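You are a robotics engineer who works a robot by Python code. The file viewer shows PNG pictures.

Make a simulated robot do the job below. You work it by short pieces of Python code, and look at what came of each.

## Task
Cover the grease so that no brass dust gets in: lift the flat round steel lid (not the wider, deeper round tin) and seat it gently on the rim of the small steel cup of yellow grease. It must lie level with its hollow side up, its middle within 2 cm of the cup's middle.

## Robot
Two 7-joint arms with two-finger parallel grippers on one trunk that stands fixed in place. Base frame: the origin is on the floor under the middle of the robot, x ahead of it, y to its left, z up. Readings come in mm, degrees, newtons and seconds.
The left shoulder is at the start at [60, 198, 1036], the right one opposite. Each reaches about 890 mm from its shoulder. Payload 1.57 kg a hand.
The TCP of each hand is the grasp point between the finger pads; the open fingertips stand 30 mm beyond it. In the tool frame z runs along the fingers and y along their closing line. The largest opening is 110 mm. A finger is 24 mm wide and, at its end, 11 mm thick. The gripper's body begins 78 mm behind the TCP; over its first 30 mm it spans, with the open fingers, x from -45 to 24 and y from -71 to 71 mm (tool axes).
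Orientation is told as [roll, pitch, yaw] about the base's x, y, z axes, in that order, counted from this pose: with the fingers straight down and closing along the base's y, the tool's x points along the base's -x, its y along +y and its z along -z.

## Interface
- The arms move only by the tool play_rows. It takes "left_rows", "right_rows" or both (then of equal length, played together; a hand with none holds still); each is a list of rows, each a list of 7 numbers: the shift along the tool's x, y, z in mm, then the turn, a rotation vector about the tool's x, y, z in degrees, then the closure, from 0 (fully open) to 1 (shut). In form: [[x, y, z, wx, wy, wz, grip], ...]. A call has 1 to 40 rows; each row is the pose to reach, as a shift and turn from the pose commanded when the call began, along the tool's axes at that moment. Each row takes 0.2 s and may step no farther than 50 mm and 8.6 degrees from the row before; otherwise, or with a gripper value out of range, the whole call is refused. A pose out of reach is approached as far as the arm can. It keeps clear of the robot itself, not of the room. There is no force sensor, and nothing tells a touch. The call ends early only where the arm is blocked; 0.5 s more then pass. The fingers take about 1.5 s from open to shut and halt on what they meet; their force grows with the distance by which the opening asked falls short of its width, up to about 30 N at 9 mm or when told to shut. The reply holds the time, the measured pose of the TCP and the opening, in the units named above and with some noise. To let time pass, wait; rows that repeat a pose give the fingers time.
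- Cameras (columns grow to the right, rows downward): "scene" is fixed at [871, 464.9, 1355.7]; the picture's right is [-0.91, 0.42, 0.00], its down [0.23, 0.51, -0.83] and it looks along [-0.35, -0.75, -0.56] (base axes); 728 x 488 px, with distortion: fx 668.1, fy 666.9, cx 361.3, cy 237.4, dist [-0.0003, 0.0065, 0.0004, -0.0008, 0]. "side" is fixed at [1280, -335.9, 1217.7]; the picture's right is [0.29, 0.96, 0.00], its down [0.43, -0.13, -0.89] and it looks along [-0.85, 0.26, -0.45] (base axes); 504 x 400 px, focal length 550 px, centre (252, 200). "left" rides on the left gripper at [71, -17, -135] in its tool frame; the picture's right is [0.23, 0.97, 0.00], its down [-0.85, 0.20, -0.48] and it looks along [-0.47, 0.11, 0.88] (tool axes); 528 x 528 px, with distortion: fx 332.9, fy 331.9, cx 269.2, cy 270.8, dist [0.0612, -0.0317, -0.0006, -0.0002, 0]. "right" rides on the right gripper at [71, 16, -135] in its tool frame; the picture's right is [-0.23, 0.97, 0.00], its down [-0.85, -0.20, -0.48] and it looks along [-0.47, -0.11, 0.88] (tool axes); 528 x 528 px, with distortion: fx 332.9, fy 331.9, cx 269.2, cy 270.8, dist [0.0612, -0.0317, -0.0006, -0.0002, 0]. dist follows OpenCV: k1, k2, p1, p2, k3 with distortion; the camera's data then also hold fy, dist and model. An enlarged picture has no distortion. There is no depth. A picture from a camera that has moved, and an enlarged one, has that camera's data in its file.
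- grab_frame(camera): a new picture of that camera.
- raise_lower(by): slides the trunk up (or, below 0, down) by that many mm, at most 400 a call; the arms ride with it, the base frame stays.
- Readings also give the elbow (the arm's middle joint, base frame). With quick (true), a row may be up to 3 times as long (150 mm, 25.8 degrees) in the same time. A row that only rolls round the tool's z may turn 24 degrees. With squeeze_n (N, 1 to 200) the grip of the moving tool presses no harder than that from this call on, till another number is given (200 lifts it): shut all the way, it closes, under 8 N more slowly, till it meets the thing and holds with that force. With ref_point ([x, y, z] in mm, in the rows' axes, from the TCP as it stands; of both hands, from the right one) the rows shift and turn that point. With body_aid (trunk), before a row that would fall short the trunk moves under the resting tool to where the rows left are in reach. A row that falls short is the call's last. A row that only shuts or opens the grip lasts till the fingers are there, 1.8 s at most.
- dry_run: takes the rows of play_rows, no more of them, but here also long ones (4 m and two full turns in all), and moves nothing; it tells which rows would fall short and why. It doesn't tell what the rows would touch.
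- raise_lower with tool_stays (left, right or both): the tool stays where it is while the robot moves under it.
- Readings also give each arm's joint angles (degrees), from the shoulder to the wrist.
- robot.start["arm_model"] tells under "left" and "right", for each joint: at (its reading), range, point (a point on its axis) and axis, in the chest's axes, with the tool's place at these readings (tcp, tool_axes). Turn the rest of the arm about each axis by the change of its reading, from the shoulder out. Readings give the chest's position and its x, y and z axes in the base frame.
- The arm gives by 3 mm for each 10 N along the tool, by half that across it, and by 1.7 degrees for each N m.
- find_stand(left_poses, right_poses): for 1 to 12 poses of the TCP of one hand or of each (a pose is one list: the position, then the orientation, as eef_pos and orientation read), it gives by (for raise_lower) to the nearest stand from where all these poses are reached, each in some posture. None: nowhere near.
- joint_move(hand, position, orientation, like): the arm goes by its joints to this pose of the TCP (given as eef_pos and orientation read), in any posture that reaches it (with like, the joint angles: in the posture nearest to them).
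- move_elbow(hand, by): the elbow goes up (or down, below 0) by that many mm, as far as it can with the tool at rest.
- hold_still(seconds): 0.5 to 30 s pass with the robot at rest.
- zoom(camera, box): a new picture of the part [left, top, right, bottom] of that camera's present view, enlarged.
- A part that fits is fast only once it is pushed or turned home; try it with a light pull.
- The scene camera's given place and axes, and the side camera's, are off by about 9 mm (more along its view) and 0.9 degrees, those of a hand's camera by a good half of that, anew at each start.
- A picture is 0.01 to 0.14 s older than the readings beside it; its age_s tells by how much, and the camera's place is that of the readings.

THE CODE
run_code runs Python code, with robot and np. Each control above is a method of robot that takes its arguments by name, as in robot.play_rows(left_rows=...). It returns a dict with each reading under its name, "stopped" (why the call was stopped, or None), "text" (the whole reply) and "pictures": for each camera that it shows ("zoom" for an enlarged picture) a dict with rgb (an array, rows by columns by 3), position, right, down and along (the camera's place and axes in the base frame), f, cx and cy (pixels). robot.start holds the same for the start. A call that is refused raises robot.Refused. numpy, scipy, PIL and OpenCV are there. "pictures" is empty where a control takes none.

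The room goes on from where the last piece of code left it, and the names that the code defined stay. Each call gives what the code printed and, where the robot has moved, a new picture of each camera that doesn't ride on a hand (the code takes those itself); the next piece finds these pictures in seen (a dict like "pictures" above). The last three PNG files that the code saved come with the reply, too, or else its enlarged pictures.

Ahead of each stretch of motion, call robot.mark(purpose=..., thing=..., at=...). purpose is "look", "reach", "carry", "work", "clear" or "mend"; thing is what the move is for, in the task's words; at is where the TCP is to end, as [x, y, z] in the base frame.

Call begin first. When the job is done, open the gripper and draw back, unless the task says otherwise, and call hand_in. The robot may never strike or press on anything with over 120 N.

Request:
begin()

```text
The code runs in /workdir/runs/start0.
time_s: 0.0
left_eef_pos: [522.5, 104.3, 1053.7]
left_orientation: [0.0, 0.0, 0.0]
left_gripper_width: 110.1
left_joint angles: [-46.6, 28.2, -36.2, 80.4, -3.4, 80.7, 13.8]
left_elbow: [194.8, 183.3, 1316.4]
right_eef_pos: [507.7, -288.7, 1006.2]
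right_orientation: [0.0, 0.1, 0.1]
right_gripper_width: 110.1
right_joint angles: [-10.4, 15.2, -14.0, 90.9, -17.1, 73.8, 1.6]
right_elbow: [175.8, -282.5, 1311.8]
trunk travel left (down, up): [-484.0, 106.0]
chest position: [1.8, -0.6, 1035.0]
chest axes: [[1.0, 0.0, -0.0017], [0.0, 1.0, 0.0005], [0.0017, -0.0005, 1.0]]
at 0 s; pictures: scene, side
```

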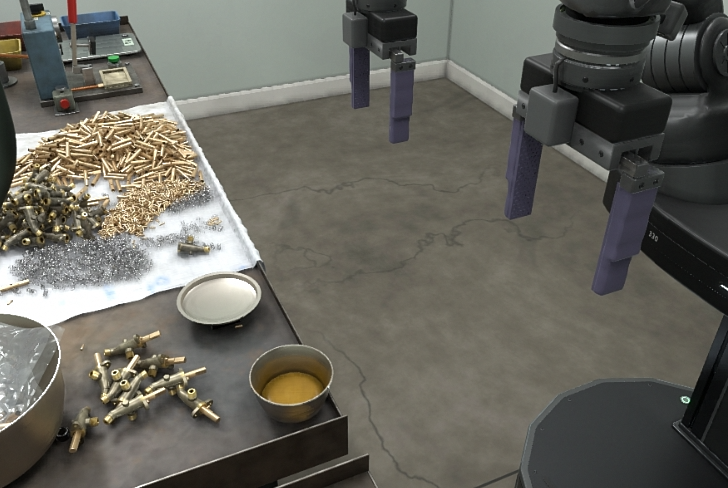

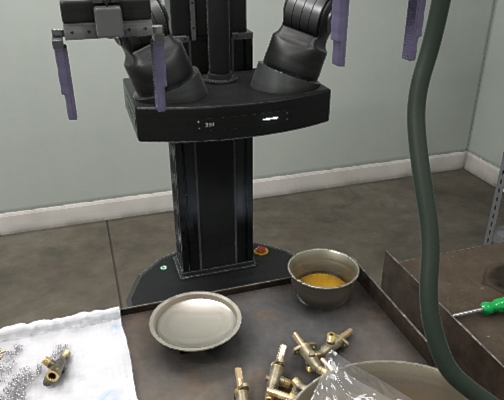

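```python
from PIL import Image
import cv2
print(robot.start.keys())
for k,v in robot.start['pictures'].items(): print(k,{a:b for a,b in v.items() if a!='rgb'})
z1=robot.zoom(camera='scene',box=[160,250,360,440])['pictures']['zoom']
z2=robot.zoom(camera='side',box=[130,230,380,380])['pictures']['zoom']
for n,z in (('z1',z1),('z2',z2)):
    print(z['rgb'].shape,{a:b for a,b in z.items() if a!='rgb'}); Image.fromarray(z['rgb']).save(n+'.png')
L=robot.grab_frame(camera='left')['pictures']['left'];R=robot.grab_frame(camera='right')['pictures']['right']
Image.fromarray(np.hstack([L['rgb'],R['rgb']])).save('h.png')
for z in (L,R): print({a:b for a,b in z.items() if a!='rgb'})
print(robot.start['arm_model'])
```

```text
dict_keys(['stopped', 'text', 'time_s', 'left_eef_pos', 'left_orientation', 'left_gripper_width', 'left_joint angles', 'left_elbow', 'right_eef_pos', 'right_orientation', 'right_gripper_width', 'right_joint angles', 'right_elbow', 'trunk travel left (down, up)', 'chest position', 'chest axes', 'pictures', 'arm_model'])
scene {'position': array([ 871. ,  464.9, 1355.7]), 'right': array([-0.9084,  0.4181,  0.    ]), 'down': array([ 0.2339,  0.5082, -0.8289]), 'along': array([-0.3465, -0.7529, -0.5595]), 'f': 668.1, 'cx': 361.3, 'cy': 237.4, 'fy': 666.9, 'dist': array([-0.0003,  0.0065,  0.0004, -0.0008,  0.    ]), 'model': 'radial', 'age_s': 0.071}
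right {'position': array([ 437.8, -271.3, 1141.9]), 'right': array([ 2.269e-01,  9.739e-01, -4.000e-04]), 'down': array([ 0.8566, -0.1994,  0.4759]), 'along': array([ 0.4634, -0.1084, -0.8795]), 'f': 332.9, 'cx': 269.2, 'cy': 270.8, 'fy': 331.9, 'dist': array([ 0.0612, -0.0317, -0.0006, -0.0002,  0.    ]), 'model': 'radial', 'age_s': 0.069}
left {'position': array([ 452.7,   86.8, 1189.7]), 'right': array([-0.2262,  0.9741,  0.0015]), 'down': array([0.8555, 0.1979, 0.4785]), 'along': array([ 0.4658,  0.1095, -0.8781]), 'f': 332.9, 'cx': 269.2, 'cy': 270.8, 'fy': 331.9, 'dist': array([ 0.0612, -0.0317, -0.0006, -0.0002,  0.    ]), 'model': 'radial', 'age_s': 0.069}
side {'position': array([1280. , -335.9, 1217.7]), 'right': array([0.2948, 0.9556, 0.    ]), 'down': array([ 0.4297, -0.1326, -0.8932]), 'along': array([-0.8535,  0.2633, -0.4497]), 'f': 549.5, 'cx': 252.0, 'cy': 200.0, 'age_s': 0.077}
(485, 728, 3) {'position': array([ 871. ,  464.9, 1355.7]), 'right': array([-0.9084,  0.4181,  0.    ]), 'down': array([ 0.2339,  0.5082, -0.8289]), 'along': array([-0.3465, -0.7529, -0.5595]), 'f': 1703.5, 'cx': 622.0, 'cy': -32.1, 'age_s': 0.071}
(400, 504, 3) {'position': array([1280. , -335.9, 1217.7]), 'right': array([0.2948, 0.9556, 0.    ]), 'down': array([ 0.4297, -0.1326, -0.8932]), 'along': array([-0.8535,  0.2633, -0.4497]), 'f': 1107.8, 'cx': 246.0, 'cy': -3.2, 'age_s': 0.077}
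{'position': array([ 452.7,   86.8, 1189.7]), 'right': array([-0.2262,  0.9741,  0.0015]), 'down': array([0.8555, 0.1979, 0.4785]), 'along': array([ 0.4658,  0.1095, -0.8781]), 'f': 332.9, 'cx': 269.2, 'cy': 270.8, 'fy': 331.9, 'dist': array([ 0.0612, -0.0317, -0.0006, -0.0002,  0.    ]), 'model': 'radial', 'age_s': 0.069}
{'position': array([ 437.8, -271.3, 1141.9]), 'right': array([ 2.269e-01,  9.739e-01, -4.000e-04]), 'down': array([ 0.8566, -0.1994,  0.4759]), 'along': array([ 0.4634, -0.1084, -0.8795]), 'f': 332.9, 'cx': 269.2, 'cy': 270.8, 'fy': 331.9, 'dist': array([ 0.0612, -0.0317, -0.0006, -0.0002,  0.    ]), 'model': 'radial', 'age_s': 0.069}
{'left': {'at': [-46.62, 28.2, -36.21, 80.43, -3.36, 80.75, 13.78], 'range': [[-129.0, 129.0], [-84.0, 118.0], [-147.0, 147.0], [2.0, 147.0], [-164.0, 164.0], [-81.0, 81.0], [-172.0, 172.0]], 'point': [[58.5, 143.9, -150.3], [58.2, 198.9, 0.2], [88.0, 197.1, 87.7], [190.8, 184.3, 280.2], [299.6, 159.8, 299.0], [518.1, 106.2, 263.2], [518.4, 106.2, 193.2]], 'axis': [[-0.0016, 0.3434, 0.9392], [0.7272, 0.6451, -0.2346], [-0.323, 0.02, -0.9462], [0.2288, 0.9718, -0.0576], [-0.9592, 0.2352, 0.1568], [0.2382, 0.9712, 0.0003], [-0.004, 0.0007, 1.0]], 'slides': [False, False, False, False, False, False, False], 'tcp': [519.1, 106.0, 20.2], 'tool_axes': [[-1.0, -0.0001, -0.004], [-0.0001, 1.0, -0.0007], [0.004, -0.0007, -1.0]]}, 'right': {'at': [-10.38, 15.24, -14.02, 90.93, -17.05, 73.79, 1.59], 'range': [[-129.0, 129.0], [-84.0, 118.0], [-147.0, 147.0], [2.0, 147.0], [-164.0, 164.0], [-81.0, 81.0], [-172.0, 172.0]], 'point': [[58.5, -143.0, -150.1], [58.2, -197.9, 0.4], [81.9, -224.3, 85.7], [172.2, -285.1, 275.3], [285.0, -292.6, 278.8], [503.8, -286.5, 215.8], [504.0, -286.5, 145.8]], 'axis': [[0.0016, 0.3424, -0.9396], [-0.1808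, 0.9242, 0.3365], [0.257, -0.2859, 0.9232], [0.0545, 0.958, 0.2815], [0.9606, 0.0266, -0.2768], [-0.0278, 0.9996, -0.0003], [0.0025, -0.0002, -1.0]], 'slides': [False, False, False, False, False, False, False], 'tcp': [504.4, -286.6, -27.2], 'tool_axes': [[-1.0, 0.0, -0.0025], [0.0, 1.0, -0.0002], [0.0025, -0.0002, -1.0]]}}
at 0 s; pictures: z1.png, z2.png, h.png
```

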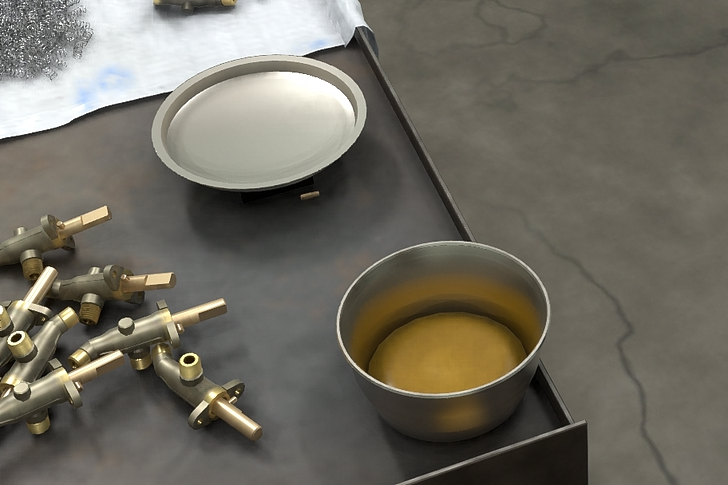

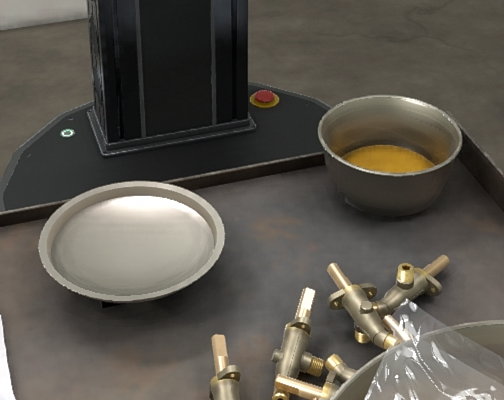

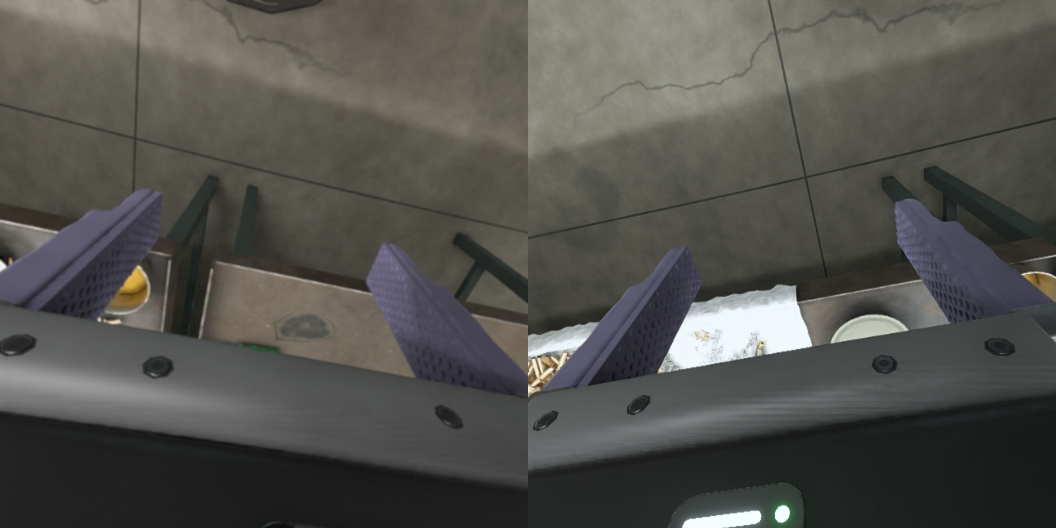

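```python
Z={}
Z['sl']=robot.zoom(camera='scene',box=[160,260,280,345])['pictures']['zoom']
Z['sc']=robot.zoom(camera='scene',box=[230,335,355,435])['pictures']['zoom']
Z['dl']=robot.zoom(camera='side',box=[140,280,255,370])['pictures']['zoom']
Z['dc']=robot.zoom(camera='side',box=[275,235,375,315])['pictures']['zoom']
for n,z in Z.items():
    print(n,z['rgb'].shape,z['f'],z['cx'],z['cy'])
Image.fromarray(Z['sl']['rgb']).save('a.png');Image.fromarray(Z['sc']['rgb']).save('b.png')
Image.fromarray(np.hstack([Z['dl']['rgb'],Z['dc']['rgb']])).save('c.png')
```

```text
sl (485, 728, 3) 3810.1 1169.2 -129.2
sc (485, 728, 3) 3237.4 696.8 -473.8
dl (400, 504, 3) 2408.2 490.9 -347.8
dc (400, 504, 3) 2747.5 -113.0 -175.0
at 0 s; pictures: a.png, b.png, c.png
```

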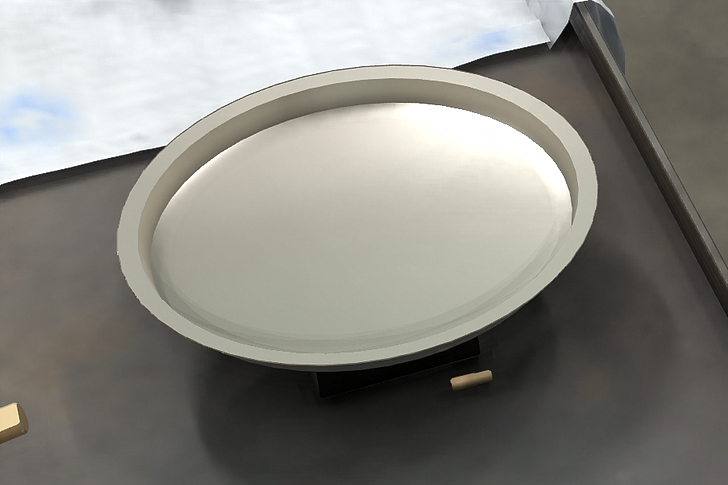

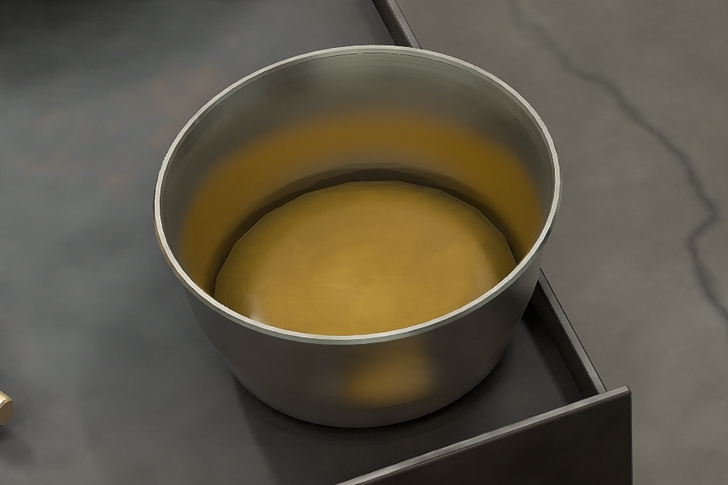

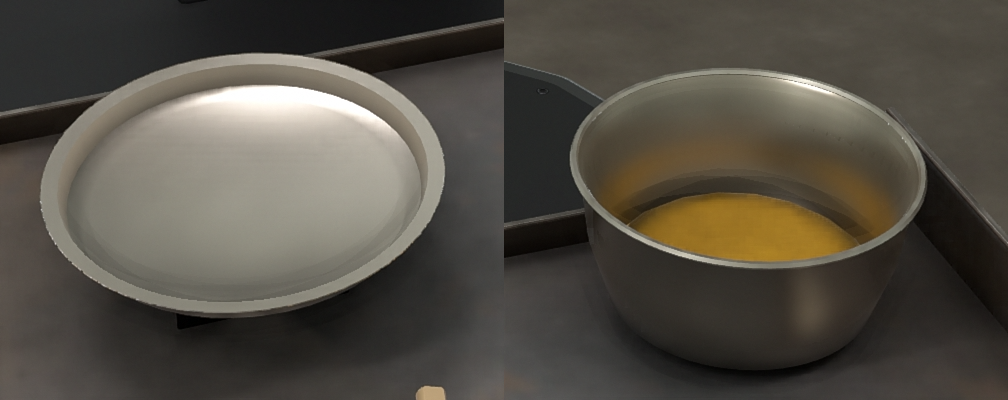

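```python
from scipy.optimize import least_squares
from scipy.ndimage import map_coordinates, gaussian_filter
def proj(c,P):
    d=np.atleast_2d(P)-c['position']
    x=d@c['right']/(d@c['along']);y=d@c['down']/(d@c['along'])
    if 'dist' in c:
        k1,k2,p1,p2,k3=c['dist'];r2=x*x+y*y;s=1+k1*r2+k2*r2*r2+k3*r2**3
        x,y=x*s+2*p1*x*y+p2*(r2+2*x*x),y*s+p1*(r2+2*y*y)+2*p2*x*y
    return np.stack([c['cx']+c['f']*x,c['cy']+c.get('fy',c['f'])*y],1)
def ray(c,uv):
    uv=np.atleast_2d(np.array(uv,float))
    K=np.array([[c['f'],0,c['cx']],[0,c.get('fy',c['f']),c['cy']],[0,0,1]])
    n=cv2.undistortPoints(uv.reshape(-1,1,2),K,np.array(c.get('dist',np.zeros(5)),float)).reshape(-1,2)
    d=n[:,:1]*c['right']+n[:,1:]*c['down']+c['along']
    return d/np.linalg.norm(d,axis=1,keepdims=True)
def onz(c,uv,z):
    d=ray(c,uv);return c['position']+d*((z-c['position'][2])/d[:,2])[:,None]
def tri(obs):
    A=np.zeros((3,3));b=np.zeros(3)
    for c,uv in obs:
        d=ray(c,uv)[0];M=np.eye(3)-np.outer(d,d);A+=M;b+=M@c['position']
    p=np.linalg.solve(A,b)
    return p,[np.round(proj(c,p)[0]-uv,1) for c,uv in obs]
pts={'sl':[(117,245),(135,183),(200,121),(300,79),(400,65),(500,82),(570,127),(597,190),(580,249),(520,309),(430,351),(330,366),(230,356),(150,313)],
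'dl':[(41,198),(62,137),(130,83),(250,53),(350,67),(420,110),(444,165),(425,227),(360,281),(240,313),(150,304),(75,268)],
'sc':[(154,205),(175,140),(250,76),(370,45),(470,64),(540,118),(561,185),(540,252),(470,312),(350,344),(250,329),(180,277)],
'dc':[(66,160),(90,112),(150,80),(225,68),(320,83),(395,124),(423,178),(400,229),(340,260),(270,268),(170,253),(95,211)]}
def refine(c,p,w=4):
    e=cv2.fitEllipse(np.array(p,np.float32));(cx,cy),(a,b),an=e
    g=gaussian_filter(c['rgb'].astype(float),(0.8,0.8,0));t=np.linspace(0,2*np.pi,90,endpoint=False);an=np.radians(an)
    Rm=np.array([[np.cos(an),-np.sin(an)],[np.sin(an),np.cos(an)]])
    P=np.stack([a/2*np.cos(t),b/2*np.sin(t)],1)@Rm.T+[cx,cy]
    N=np.stack([np.cos(t)/a,np.sin(t)/b],1)@Rm.T;N/=np.linalg.norm(N,axis=1,keepdims=True)
    s=np.arange(-w,w+.01,.25);o=[]
    for q,n in zip(P,N):
        xy=q+s[:,None]*n
        v=np.stack([map_coordinates(g[...,k],[xy[:,1],xy[:,0]],order=1) for k in range(3)],1)
        gr=np.linalg.norm(np.gradient(v,axis=0),axis=1);i=gr.argmax()
        if 0<i<len(s)-1:o.append(xy[i])
    return np.array(o)
E={k:refine(Z[k],pts[k]) for k in pts}
def circ(c,e,z):
    P=onz(c,e,z)[:,:2]
    r=least_squares(lambda q:np.linalg.norm(P-q[:2],axis=1)-q[2],[*P.mean(0),50],loss='soft_l1',f_scale=.3)
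    return r.x,np.std(r.fun)
for a,b in (('sl','dl'),('sc','dc')):
    for z in range(740,881,20):
        print(a,z,[ (np.round(circ(Z[k],E[k],z)[0],1),round(circ(Z[k],E[k],z)[1],2)) for k in (a,b)])
```

```text
sl 740 [(array([ 741.9, -310.9,   60.4]), np.float64(0.21)), (array([ 692.3, -234.6,   62. ]), np.float64(0.17))]
sl 760 [(array([ 746.1, -285.7,   58.5]), np.float64(0.2)), (array([ 716.9, -238.8,   59.4]), np.float64(0.16))]
sl 780 [(array([ 750.2, -260.5,   56.5]), np.float64(0.2)), (array([ 741.5, -243.1,   56.8]), np.float64(0.15))]
sl 800 [(array([ 754.4, -235.3,   54.5]), np.float64(0.19)), (array([ 766.1, -247.3,   54.2]), np.float64(0.15))]
sl 820 [(array([ 758.6, -210.1,   52.6]), np.float64(0.18)), (array([ 790.7, -251.5,   51.6]), np.float64(0.14))]
sl 840 [(array([ 762.8, -184.9,   50.6]), np.float64(0.17)), (array([ 815.3, -255.8,   49. ]), np.float64(0.13))]
sl 860 [(array([ 767. , -159.7,   48.6]), np.float64(0.17)), (array([ 839.9, -260. ,   46.4]), np.float64(0.13))]
sl 880 [(array([ 771.2, -134.5,   46.7]), np.float64(0.16)), (array([ 864.5, -264.3,   43.8]), np.float64(0.12))]
sc 740 [(array([ 698.6, -120.4,   53. ]), np.float64(0.56)), (array([629. , -19.4,  55.1]), np.float64(0.32))]
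sc 760 [(array([ 704.2, -101.4,   51.3]), np.float64(0.54)), (array([656.3, -32.6,  52.8]), np.float64(0.3))]
sc 780 [(array([709.8, -82.4,  49.5]), np.float64(0.53)), (array([683.5, -45.9,  50.5]), np.float64(0.29))]
sc 800 [(array([715.4, -63.4,  47.8]), np.float64(0.51)), (array([710.8, -59.1,  48.2]), np.float64(0.28))]
sc 820 [(array([721. , -44.4,  46.1]), np.float64(0.49)), (array([738. , -72.4,  45.9]), np.float64(0.26))]
sc 840 [(array([726.6, -25.4,  44.4]), np.float64(0.47)), (array([765.3, -85.6,  43.6]), np.float64(0.25))]
sc 860 [(array([732.2,  -6.4,  42.6]), np.float64(0.45)), (array([792.5, -98.9,  41.3]), np.float64(0.24))]
sc 880 [(array([737.8,  12.6,  40.9]), np.float64(0.43)), (array([ 819.8, -112.1,   39. ]), np.float64(0.22))]
at 0 s; pictures: none, as the robot has not moved
```

```python
def up(c,box,s,name,gam=1.0):
    im=c['rgb'][box[1]:box[3],box[0]:box[2]]
    im=(255*(im/255.)**gam).astype(np.uint8)
    Image.fromarray(im).resize((im.shape[1]*s,im.shape[0]*s),Image.BICUBIC).save(name)
up(Z['sl'],[100,50,620,420],2,'a.png',0.7)
up(Z['dl'],[30,40,460,350],3,'b.png',0.7)
Z['sg']=robot.zoom(camera='scene',box=[480,150,680,310])['pictures']['zoom']
Z['sg2']=robot.zoom(camera='scene',box=[320,50,450,160])['pictures']['zoom']
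Z['dg']=robot.zoom(camera='side',box=[45,30,185,135])['pictures']['zoom']
Z['dg2']=robot.zoom(camera='side',box=[315,0,435,90])['pictures']['zoom']
def draw(c,P,im=None,col=(255,0,0)):
    im=c['rgb'].copy() if im is None else im
    for u in proj(c,P): cv2.circle(im,(int(round(u[0])),int(round(u[1]))),2,col,-1)
    return im
def tips(p):
    return np.array([[p[0]+dx,p[1]+s*dy,p[2]-30] for dx in(-12,12) for s in(-1,1) for dy in(55,66)])
TL=tips(robot.start['left_eef_pos']);TR=tips(robot.start['right_eef_pos'])
a=np.hstack([draw(Z['sg'],TL),draw(Z['sg2'],TR)]);b=np.hstack([draw(Z['dg'],TR),draw(Z['dg2'],TL)])
b=np.pad(b,((0,0),(0,a.shape[1]-b.shape[1]),(0,0)))
Image.fromarray(np.vstack([a,b])).save('c.png')
```

```text
at 0 s; pictures: a.png, b.png, c.png
```

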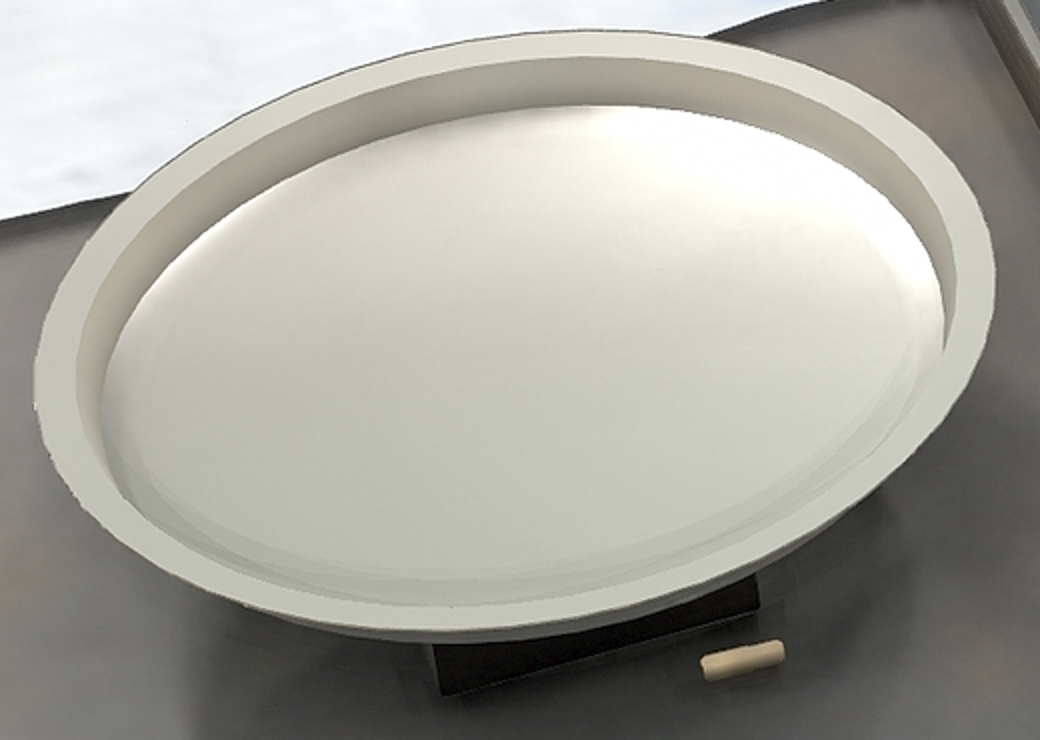

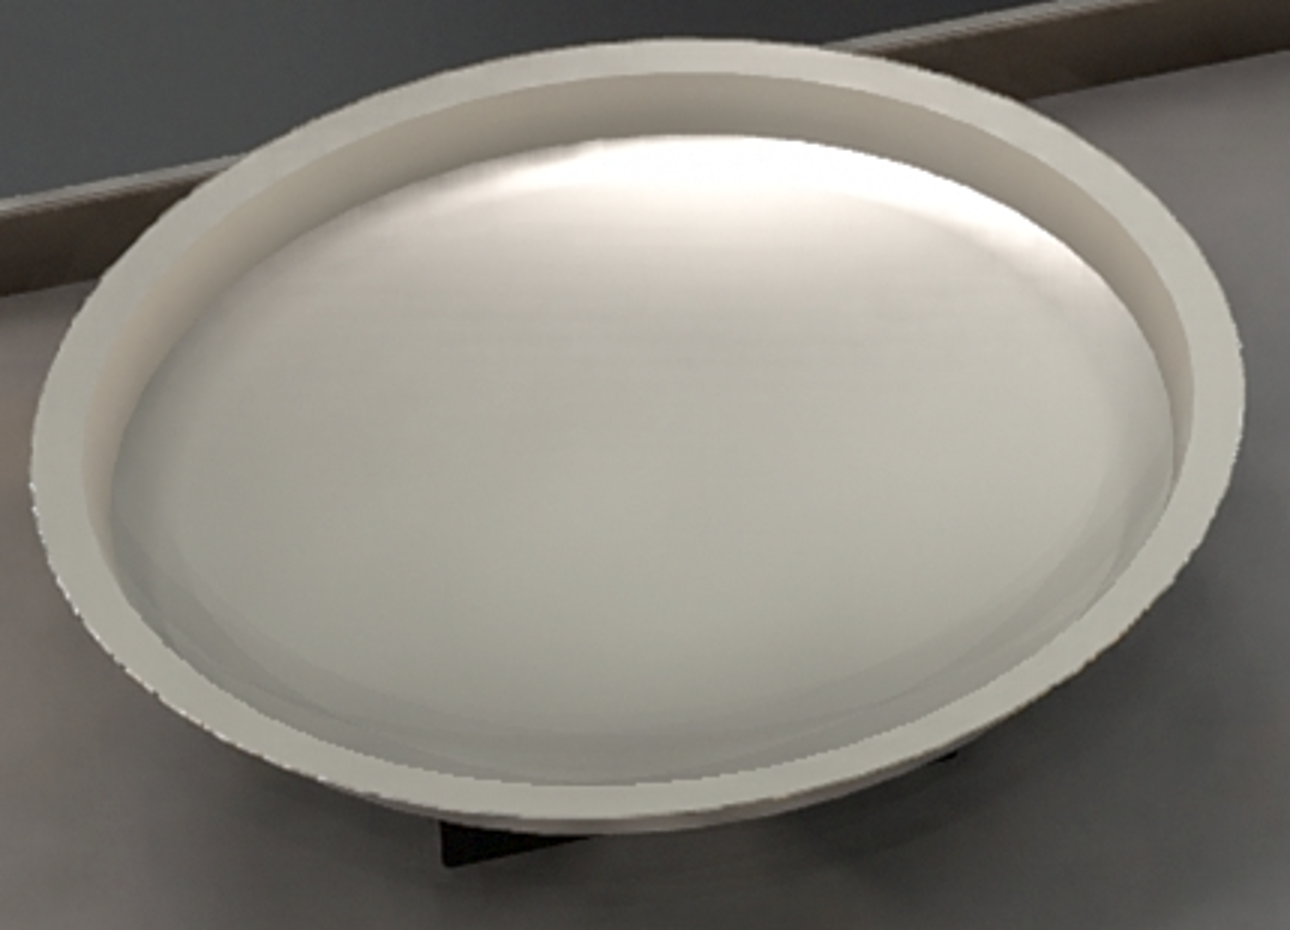

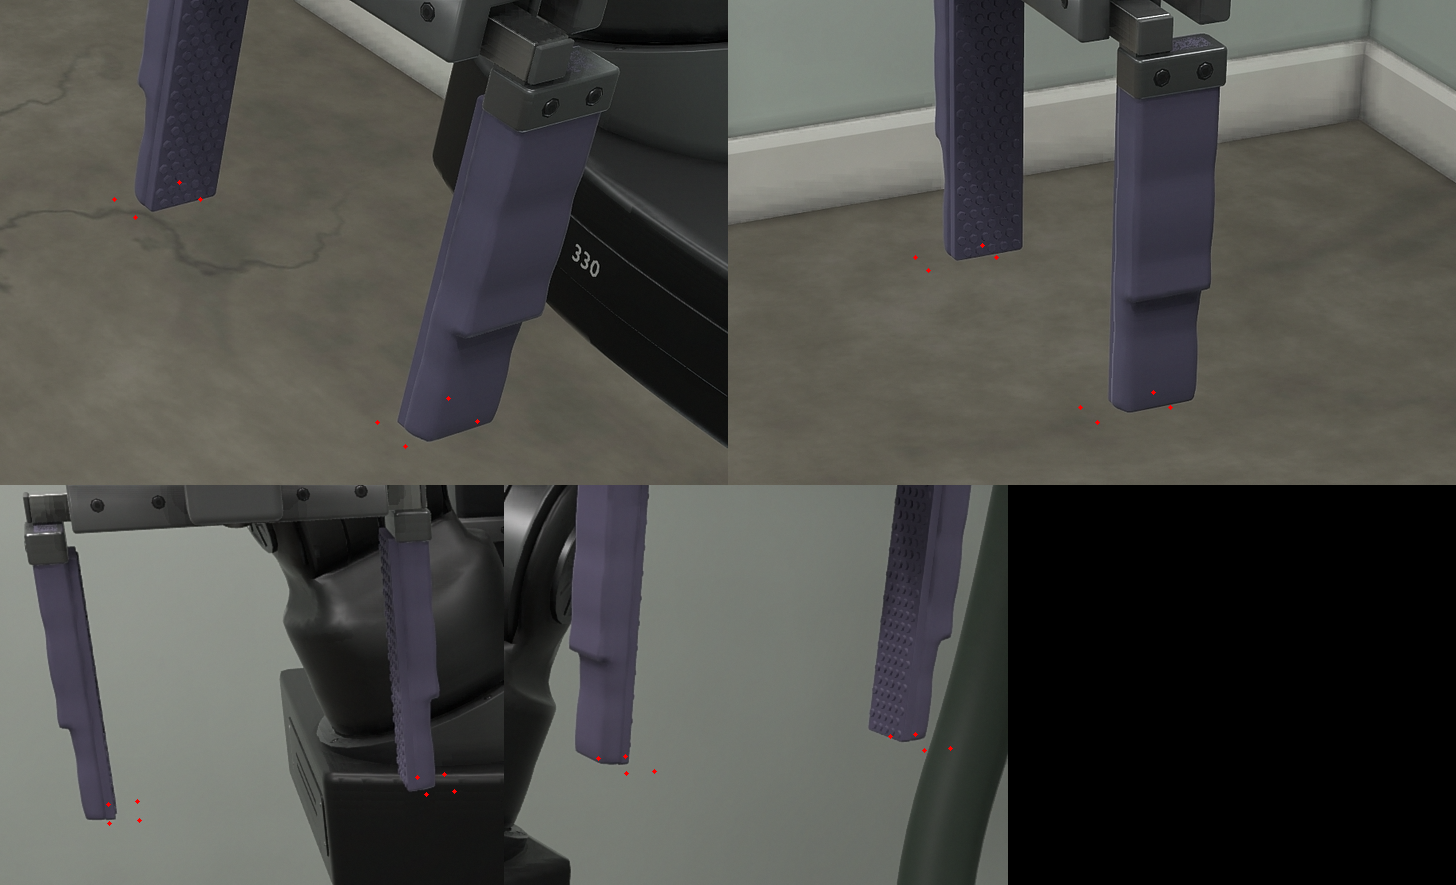

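```python
from scipy.spatial.transform import Rotation as Rot
pl=np.array(robot.start['left_eef_pos']);pr=np.array(robot.start['right_eef_pos'])
def T(p,dx,dy): return p+[dx,dy,-30]
known=[('sg',T(pl,12,-55),(152,211)),('sg',T(pl,-12,-55),(216,195)),('sg',T(pl,12,66),(428,442)),('sg',T(pl,-12,66),(494,421)),('sg',T(pl,12,55),(398,422)),
('sg2',T(pr,12,-55),(228,260)),('sg2',T(pr,-12,-55),(294,249)),('sg2',T(pr,12,55),(381,403)),('sg2',T(pr,12,66),(399,413)),('sg2',T(pr,-12,66),(467,400)),
('dg',T(pr,12,-55),(116,334)),('dg',T(pr,12,-66),(86,336)),('dg',T(pr,12,55),(406,306)),('dg',T(pr,12,66),(435,304)),
('dg2',T(pl,12,-55),(124,278)),('dg2',T(pl,12,-66),(96,280)),('dg2',T(pl,-12,-66),(72,267)),('dg2',T(pl,-12,55),(365,245)),('dg2',T(pl,12,55),(398,257)),('dg2',T(pl,12,66),(422,254))]
def adj(c,q):
    c=dict(c);Rm=Rot.from_rotvec(np.radians(q[3:6])).as_matrix()
    c['position']=c['position']+q[:3]
    for k in('right','down','along'):c[k]=Rm@c[k]
    return c
def cam(k,x): return adj(Z[k],x[0:6] if k[0]=='s' else x[6:12])
def cres(c,e,q):
    P=onz(c,e,q[2]);return np.linalg.norm(P[:,:2]-q[:2],axis=1)-q[3]
def res(x):
    r=[x[0:3]/6,x[3:6]/.55,x[6:9]/6,x[9:12]/.55]
    for k,P,uv in known:
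        c=cam(k,x);r.append((proj(c,P)[0]-uv)*np.linalg.norm(P-c['position'])/c['f']/1.2)
    for k,q in(('sl',x[12:16]),('dl',x[12:16]),('sc',x[16:20]),('dc',x[16:20])):
        r.append(cres(cam(k,x),E[k],q)/.7)
    return np.concatenate(r)
s=least_squares(res,np.r_[np.zeros(12),753,-246,790,55,716,-61,803,48],loss='soft_l1');X=s.x
print(np.round(X,2));print(np.round(np.sqrt(np.diag(np.linalg.inv(s.jac.T@s.jac))),2));print(np.round(s.fun[12:52]*1.2,1))
LID=X[12:16];CUP=X[16:20]
# profile
A=lambda p:np.array(p)/2+[100,50]-.25
B=lambda p:np.array(p)/3+[30,40]-.33
prof={'flange_in':(A([(77,370),(130,245),(300,115),(590,56),(800,95),(957,280),(900,420),(700,560),(450,605),(200,555)]),B([(82,460),(150,290),(400,125),(700,72),(1000,150),(1193,370),(1100,600),(850,745),(600,786),(300,737)])),
'wall_bot':(A([(101,400),(150,290),(300,175),(450,122),(600,105),(800,150),(900,225),(944,320)]),B([(110,500),(160,355),(300,232),(500,157),(700,134),(900,170),(1100,280),(1172,440)])),
'under':(A([(300,627),(400,642),(500,641),(600,628),(750,575),(850,520)]),B([(400,806),(500,828),(620,833),(750,820),(900,775),(960,745)]))}
for n,(a,b) in prof.items():
    r=least_squares(lambda q:np.r_[cres(cam('sl',X),a,[*LID[:2],*q]),cres(cam('dl',X),b,[*LID[:2],*q])],[LID[2]-3,48])
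    print(n,'dz',round(r.x[0]-LID[2],1),'r',round(r.x[1],1),np.round(r.fun,1))
# cup foot
a=np.array([(240,385),(290,418),(360,427),(420,417),(480,383)]);b=np.array([(130,335),(180,359),(250,369),(310,360),(350,338)])
r=least_squares(lambda q:np.r_[cres(cam('sc',X),a,[*CUP[:2],*q]),cres(cam('dc',X),b,[*CUP[:2],*q])],[760,35]);print('foot',r.x,np.round(r.fun,1))
for z in(755,760,765,770):
    print(z,onz(cam('sl',X),A([(443,695),(760,609)]),z).round(1).tolist(),onz(cam('dl',X),B([(444,867),(957,757)]),z).round(1).tolist())
```

```text
[ 1.0800e+00 -9.9000e-01  1.4500e+00  2.7000e-01 -2.0000e-02  5.1000e-01
  5.8000e-01  3.0000e+00 -1.0000e+00 -1.9000e-01 -3.0000e-02 -4.3000e-01
  7.6105e+02 -2.4069e+02  7.9319e+02  5.4840e+01  7.2294e+02 -5.7770e+01
  8.0466e+02  4.7300e+01]
[2.05 1.28 1.9  0.1  0.14 0.13 1.59 2.47 1.75 0.09 0.12 0.16 0.8  0.83
 0.7  0.11 0.74 0.71 0.62 0.11]
[ 0.4  1.4  0.8  1.  -1.2  1.3  0.5  0.6 -0.8  0.2 -0.2  0.2  0.4 -0.2
 -0.8 -1.  -1.1  0.5  0.5 -0.   0.3 -0.3  0.2  0.1 -0.3 -0.1 -0.8 -0.4
  0.8 -0.1  0.8  0.  -1.  -0.6 -1.4 -1.1 -0.8 -0.4 -0.  -0.1]
flange_in dz -0.7 r 50.2 [-0.1 -0.1  0.6  0.1 -0.   0.3 -0.1  0.3 -0.4  0.   0.1  0.1 -0.1  0.3
 -1.2  0.2  0.1 -0.1 -0.2  0.3]
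wall_bot dz -6.8 r 48.3 [ 0.1 -0.1 -0.4 -0.2  0.1 -0.7 -0.7  0.2  0.   0.7  0.8  0.3  0.4 -0.6
  0.  -0. ]
under dz -4.9 r 51.4 [ 0.1  0.1  0.1  0.4  0.2  0.9 -0.9 -0.3 -0.1  0.1 -0.1 -0.4]
foot [765.11845036  37.37612834] [ 0.1  0.5 -0.1 -0.  -0.3  0.6  0.2 -0.2 -0.3 -0.5]
755 [[778.9, -223.3, 755.0], [741.1, -222.8, 755.0]] [[773.6, -263.6, 755.0], [773.8, -215.4, 755.0]]
760 [[779.7, -217.6, 760.0], [742.2, -217.1, 760.0]] [[779.1, -264.4, 760.0], [779.3, -216.7, 760.0]]
765 [[780.5, -211.9, 765.0], [743.3, -211.4, 765.0]] [[784.6, -265.1, 765.0], [784.7, -218.0, 765.0]]
770 [[781.3, -206.2, 770.0], [744.4, -205.7, 770.0]] [[790.1, -265.9, 770.0], [790.2, -219.2, 770.0]]
at 0 s; pictures: none, as the robot has not moved
```

```python
np.set_printoptions(suppress=True,precision=2)
def avgzoom(camera,box,n=6):
    zs=[robot.zoom(camera=camera,box=box)['pictures']['zoom'] for _ in range(n)]
    z=dict(zs[-1]);z['avg']=np.mean([q['rgb'].astype(float) for q in zs],0);return z
for nm,cm,bx in(('a','side',[140,280,255,370]),('b','scene',[160,260,280,345])):
    z=avgzoom(cm,bx);g=z['avg'].mean(2)
    h=gaussian_filter(g,1.0)-gaussian_filter(g,4)
    im=np.clip(128+h*45,0,255).astype(np.uint8)
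    Image.fromarray(im).resize((im.shape[1]*2,im.shape[0]*2),Image.BICUBIC).save(nm+'.png')
R0=np.diag([-1.,1,-1])
def o2R(o): return Rot.from_euler('xyz',o,degrees=True).as_matrix()@R0
def R2o(R): return Rot.from_matrix(R@R0.T).as_euler('xyz',degrees=True)
def Rg(th):
    t=np.radians(th);z=np.array([np.sin(t),0,-np.cos(t)]);x=np.array([0,-1.,0]);return np.stack([x,np.cross(z,x),z],1)
def row(p0,Ra,p,Rb,g): return [*(Ra.T@(p-p0)),*np.degrees(Rot.from_matrix(Ra.T@Rb).as_rotvec()),g]
TH=32;RG=Rg(TH);print(RG,R2o(RG))
tip=np.array([LID[0]-47.3,LID[1],LID[2]-7.6]);PG=tip-30*RG[:,2];print(PG)
P0=pr.copy();Rc=o2R(robot.start['right_orientation'])
PP=PG+[CUP[0]-LID[0],CUP[1]-LID[1],20]
rows=[row(P0,Rc,p,RG,.7) for p in(PG-45*RG[:,2],PG,PG+[0,0,50],PP+[0,0,30],PP)]
print(robot.dry_run(right_rows=rows)['text'])
```

```text
[[ 0.   -0.85  0.53]
 [-1.   -0.    0.  ]
 [ 0.   -0.53 -0.85]] [-32.   0.  90.]
[ 697.86 -240.69  811.04]
every row is in reach
at 0 s; pictures: scene, side, a.png, b.png
```

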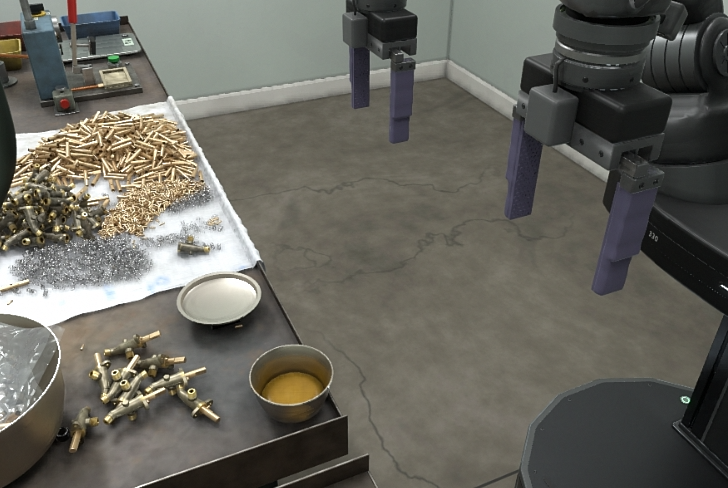

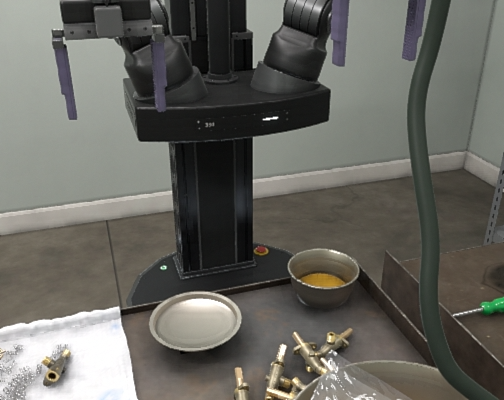

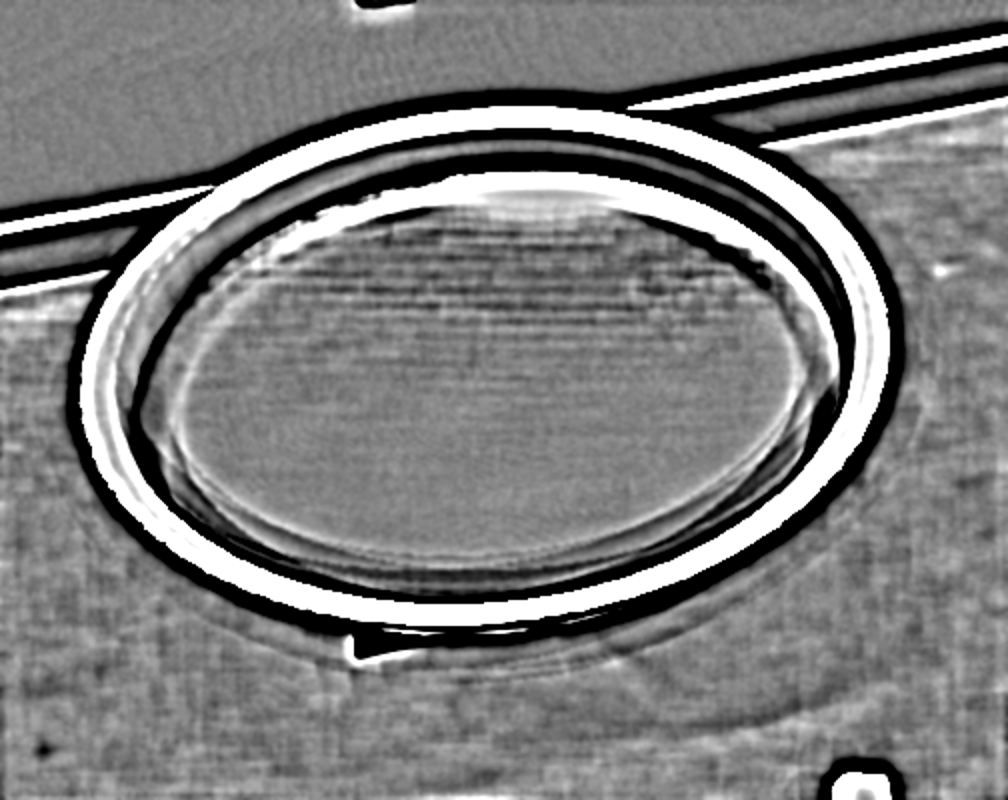

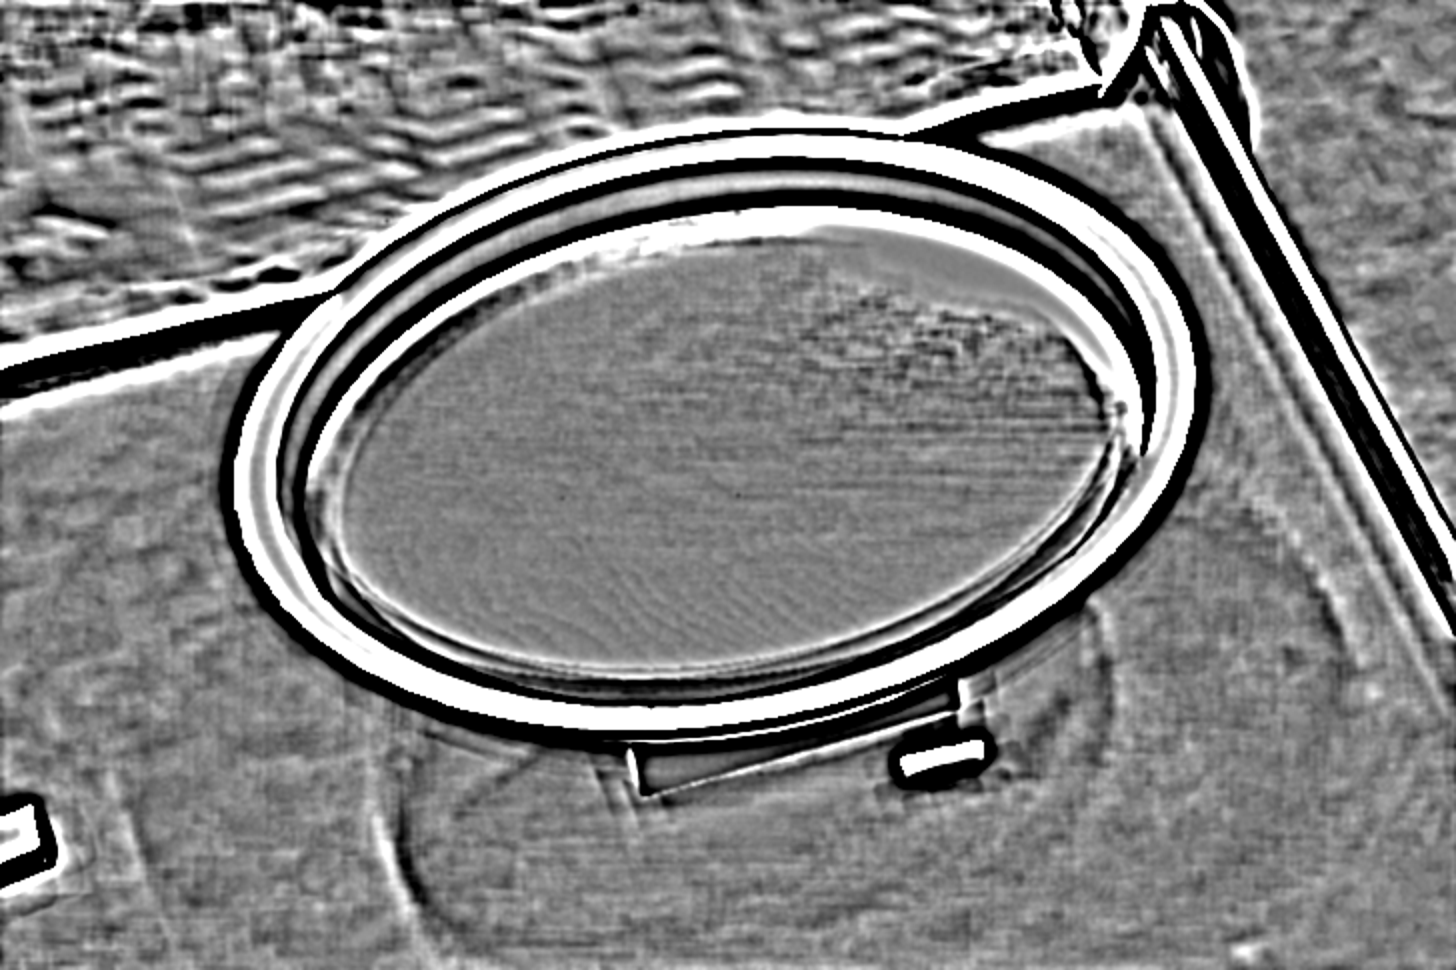

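```python
a=np.array([(178,420),(215,325),(260,272),(800,370),(780,290),(740,465),(600,535),(430,557),(280,525)])/2-.25
b=np.array([(338,520),(375,410),(450,330),(1108,415),(1075,345),(1040,545),(850,635),(650,668),(450,635)])/2-.25
r=least_squares(lambda q:np.r_[cres(cam('sl',X),b,[*LID[:2],*q]),cres(cam('dl',X),a,[*LID[:2],*q])],[LID[2]-8,43]);print('floor',r.x-[LID[2],0],r.fun)
print('lip',onz(cam('sl',X),[(580,5),(727,285)],773))
def bez(ps,t):
    ps=[np.array(p,float) for p in ps]
    while len(ps)>1: ps=[(1-t)*a+t*b for a,b in zip(ps,ps[1:])]
    return ps[0]
def ease(n,a=.25):
    t=(np.arange(n)+.5)/n;v=np.minimum(1,np.minimum(t,1-t)/a);return np.cumsum(v)/v.sum()
CMD=[P0.copy(),Rc.copy(),0.]
def plan(ctrl,R1,g1,n):
    p0,Ra,g0=CMD;w=Rot.from_matrix(Ra.T@R1).as_rotvec()
    return [row(p0,Ra,bez([p0]+ctrl,t),Ra@Rot.from_rotvec(w*t).as_matrix(),float(np.clip(g0+(g1-g0)*t,0,1))) for t in ease(n)]
def go(ctrl,R1,g1,n,**kw):
    global last
    last=robot.play_rows(right_rows=plan(ctrl,R1,g1,n),**kw);CMD[:]=[np.array(ctrl[-1],float),R1,g1]
    print(last['text']);return last
PRE=PG-35*RG[:,2]
ctrl=[PG-130*RG[:,2],PRE]
print(robot.dry_run(right_rows=plan(ctrl,RG,.8,16))['text'])
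robot.mark(purpose='reach',thing='flat round steel lid',at=PRE.tolist())
go(ctrl,RG,.8,16)
H1=robot.grab_frame(camera='right');h1=H1['pictures']['right']
Z['s1']=robot.zoom(camera='scene',box=[160,220,320,345])['pictures']['zoom']
Z['d1']=robot.zoom(camera='side',box=[130,240,265,365])['pictures']['zoom']
Image.fromarray(h1['rgb']).resize((1056,1056),Image.BICUBIC).save('a.png');Image.fromarray(Z['s1']['rgb']).save('b.png');Image.fromarray(Z['d1']['rgb']).save('c.png')
```

```text
floor [-2.94 41.61] [ 2.47 -0.18 -1.25  3.14  0.72  3.01 -0.5  -0.47  1.46  0.71 -2.17 -2.28
  1.21  0.82 -0.39 -2.65 -2.63 -1.02]
lip [[ 684.37 -323.34  773.  ]
 [ 685.42 -202.29  773.  ]]
every row is in reach
time_s: 4.5
left_eef_pos: [522.8, 104.2, 1054.0]
left_orientation: [0.0, 0.0, 0.0]
left_gripper_width: 110.1
left_joint angles: [-46.6, 28.2, -36.2, 80.3, -3.4, 80.9, 13.8]
left_elbow: [193.4, 181.1, 1315.0]
right_eef_pos: [677.9, -238.8, 842.3]
right_orientation: [-32.1, 0.0, 89.8]
right_gripper_width: 22.9
right_joint angles: [1.6, 37.3, -2.9, 94.7, -45.1, 18.9, -59.6]
right_elbow: [272.3, -279.6, 1244.6]
right joints allow a turn about the tool's z of: [320.0, -130.0]
trunk travel left (down, up): [-484.0, 106.0]
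chest position: [2.2, -0.6, 1035.0]
chest axes: [[1.0, 0.0, -0.0021], [0.0, 1.0, 0.0004], [0.0021, -0.0004, 1.0]]
at 4 s; pictures: scene, side, a.png, b.png, c.png
```

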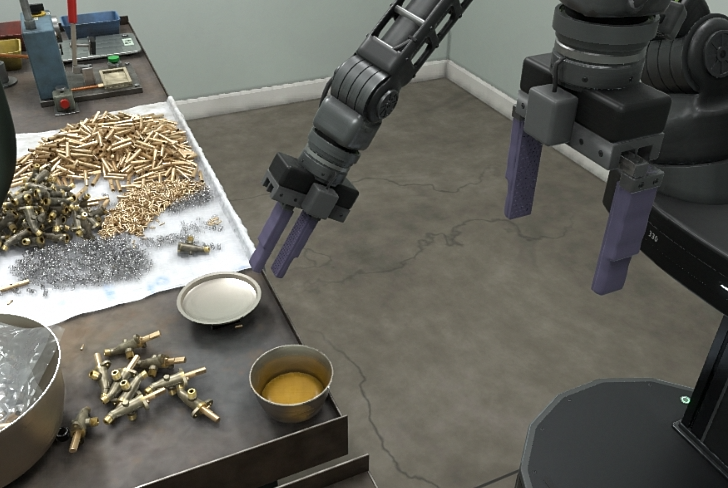

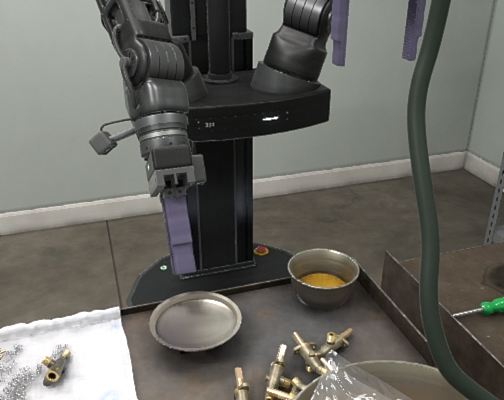

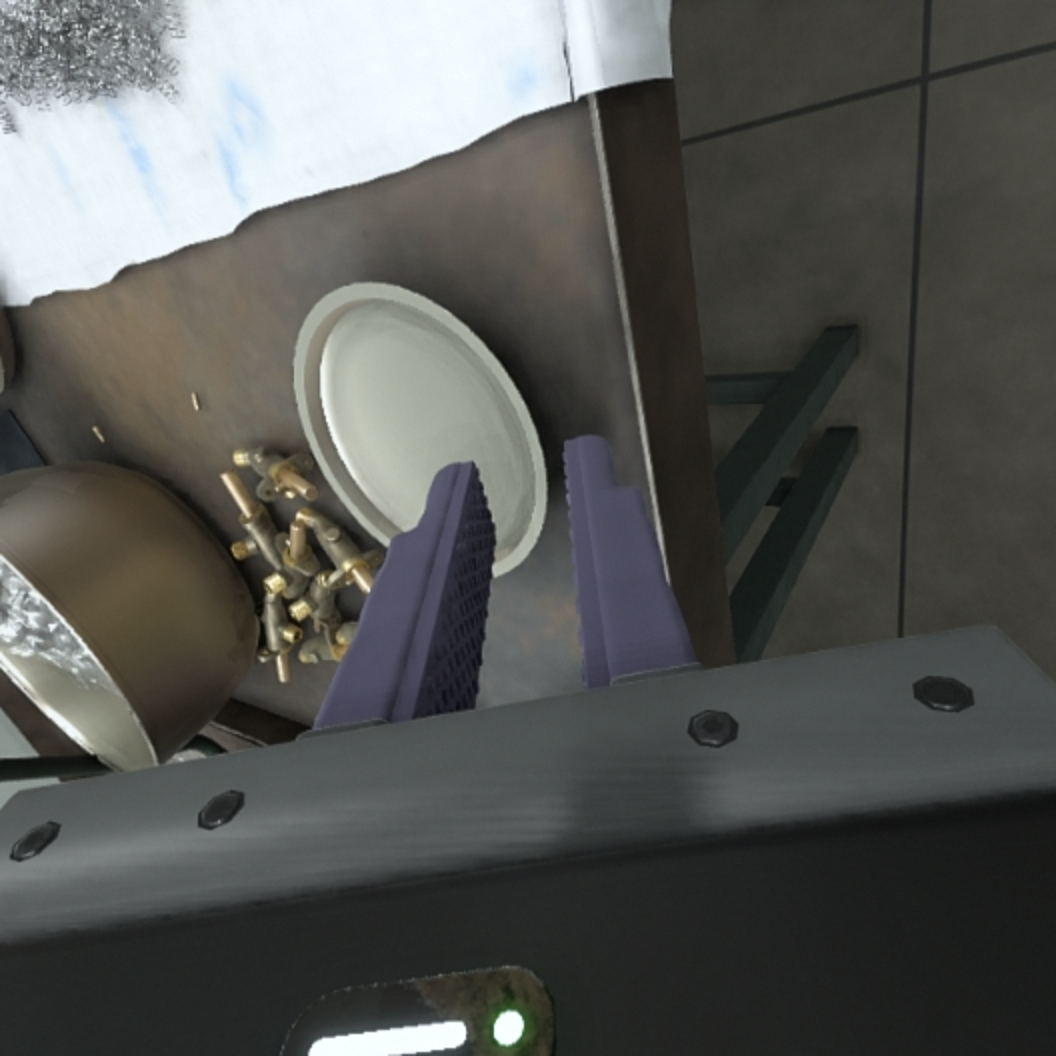

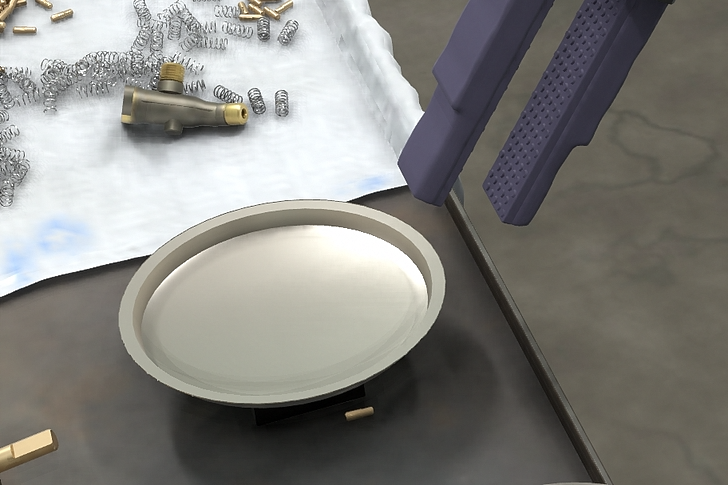

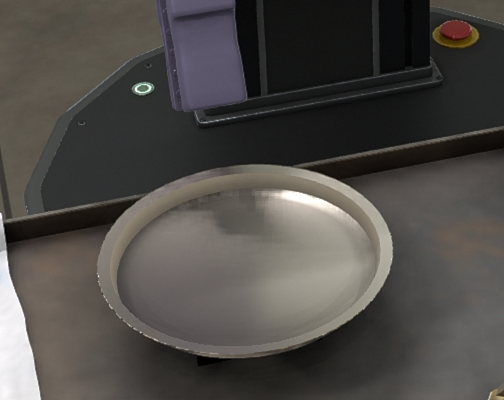

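```python
Z['h1']=robot.zoom(camera='right',box=[135,130,335,330])['pictures']['zoom']
Z['s2']=robot.zoom(camera='scene',box=[215,230,335,310])['pictures']['zoom']
Z['d2']=robot.zoom(camera='side',box=[145,240,235,312])['pictures']['zoom']
p1=np.array(last['right_eef_pos']);R1=o2R(last['right_orientation']);w1=last['right_gripper_width']
def tipc(p,R,w): return np.array([p+R@[dx,s*(w/2+t),30] for s in(-1,1) for dx in(-12,12) for t in(0,11)])
def ring(c,r,n=48): 
    t=np.linspace(0,2*np.pi,n,endpoint=False);return np.stack([c[0]+r*np.cos(t),c[1]+r*np.sin(t),c[2]+0*t],1)
def show(c,sets,name,s=2,gam=.75):
    im=cv2.resize((255*(c['rgb']/255.)**gam).astype(np.uint8),None,fx=s,fy=s,interpolation=cv2.INTER_CUBIC)
    for P,col in sets:
        for u in proj(c,P): cv2.circle(im,(int(round((u[0]+.5)*s-.5)),int(round((u[1]+.5)*s-.5))),2,col,-1)
    Image.fromarray(im).save(name)
S=[(tipc(p1,R1,w1),(255,0,0)),(ring(LID,LID[3]),(0,255,0))]
show(Z['h1'],S,'a.png');show(cam('s2',X),S,'b.png');show(cam('d2',X),S,'c.png')
print(CMD[0],p1)
```

```text
[ 679.31 -240.69  840.72] [ 677.9 -238.8  842.3]
at 4 s; pictures: a.png, b.png, c.png
```

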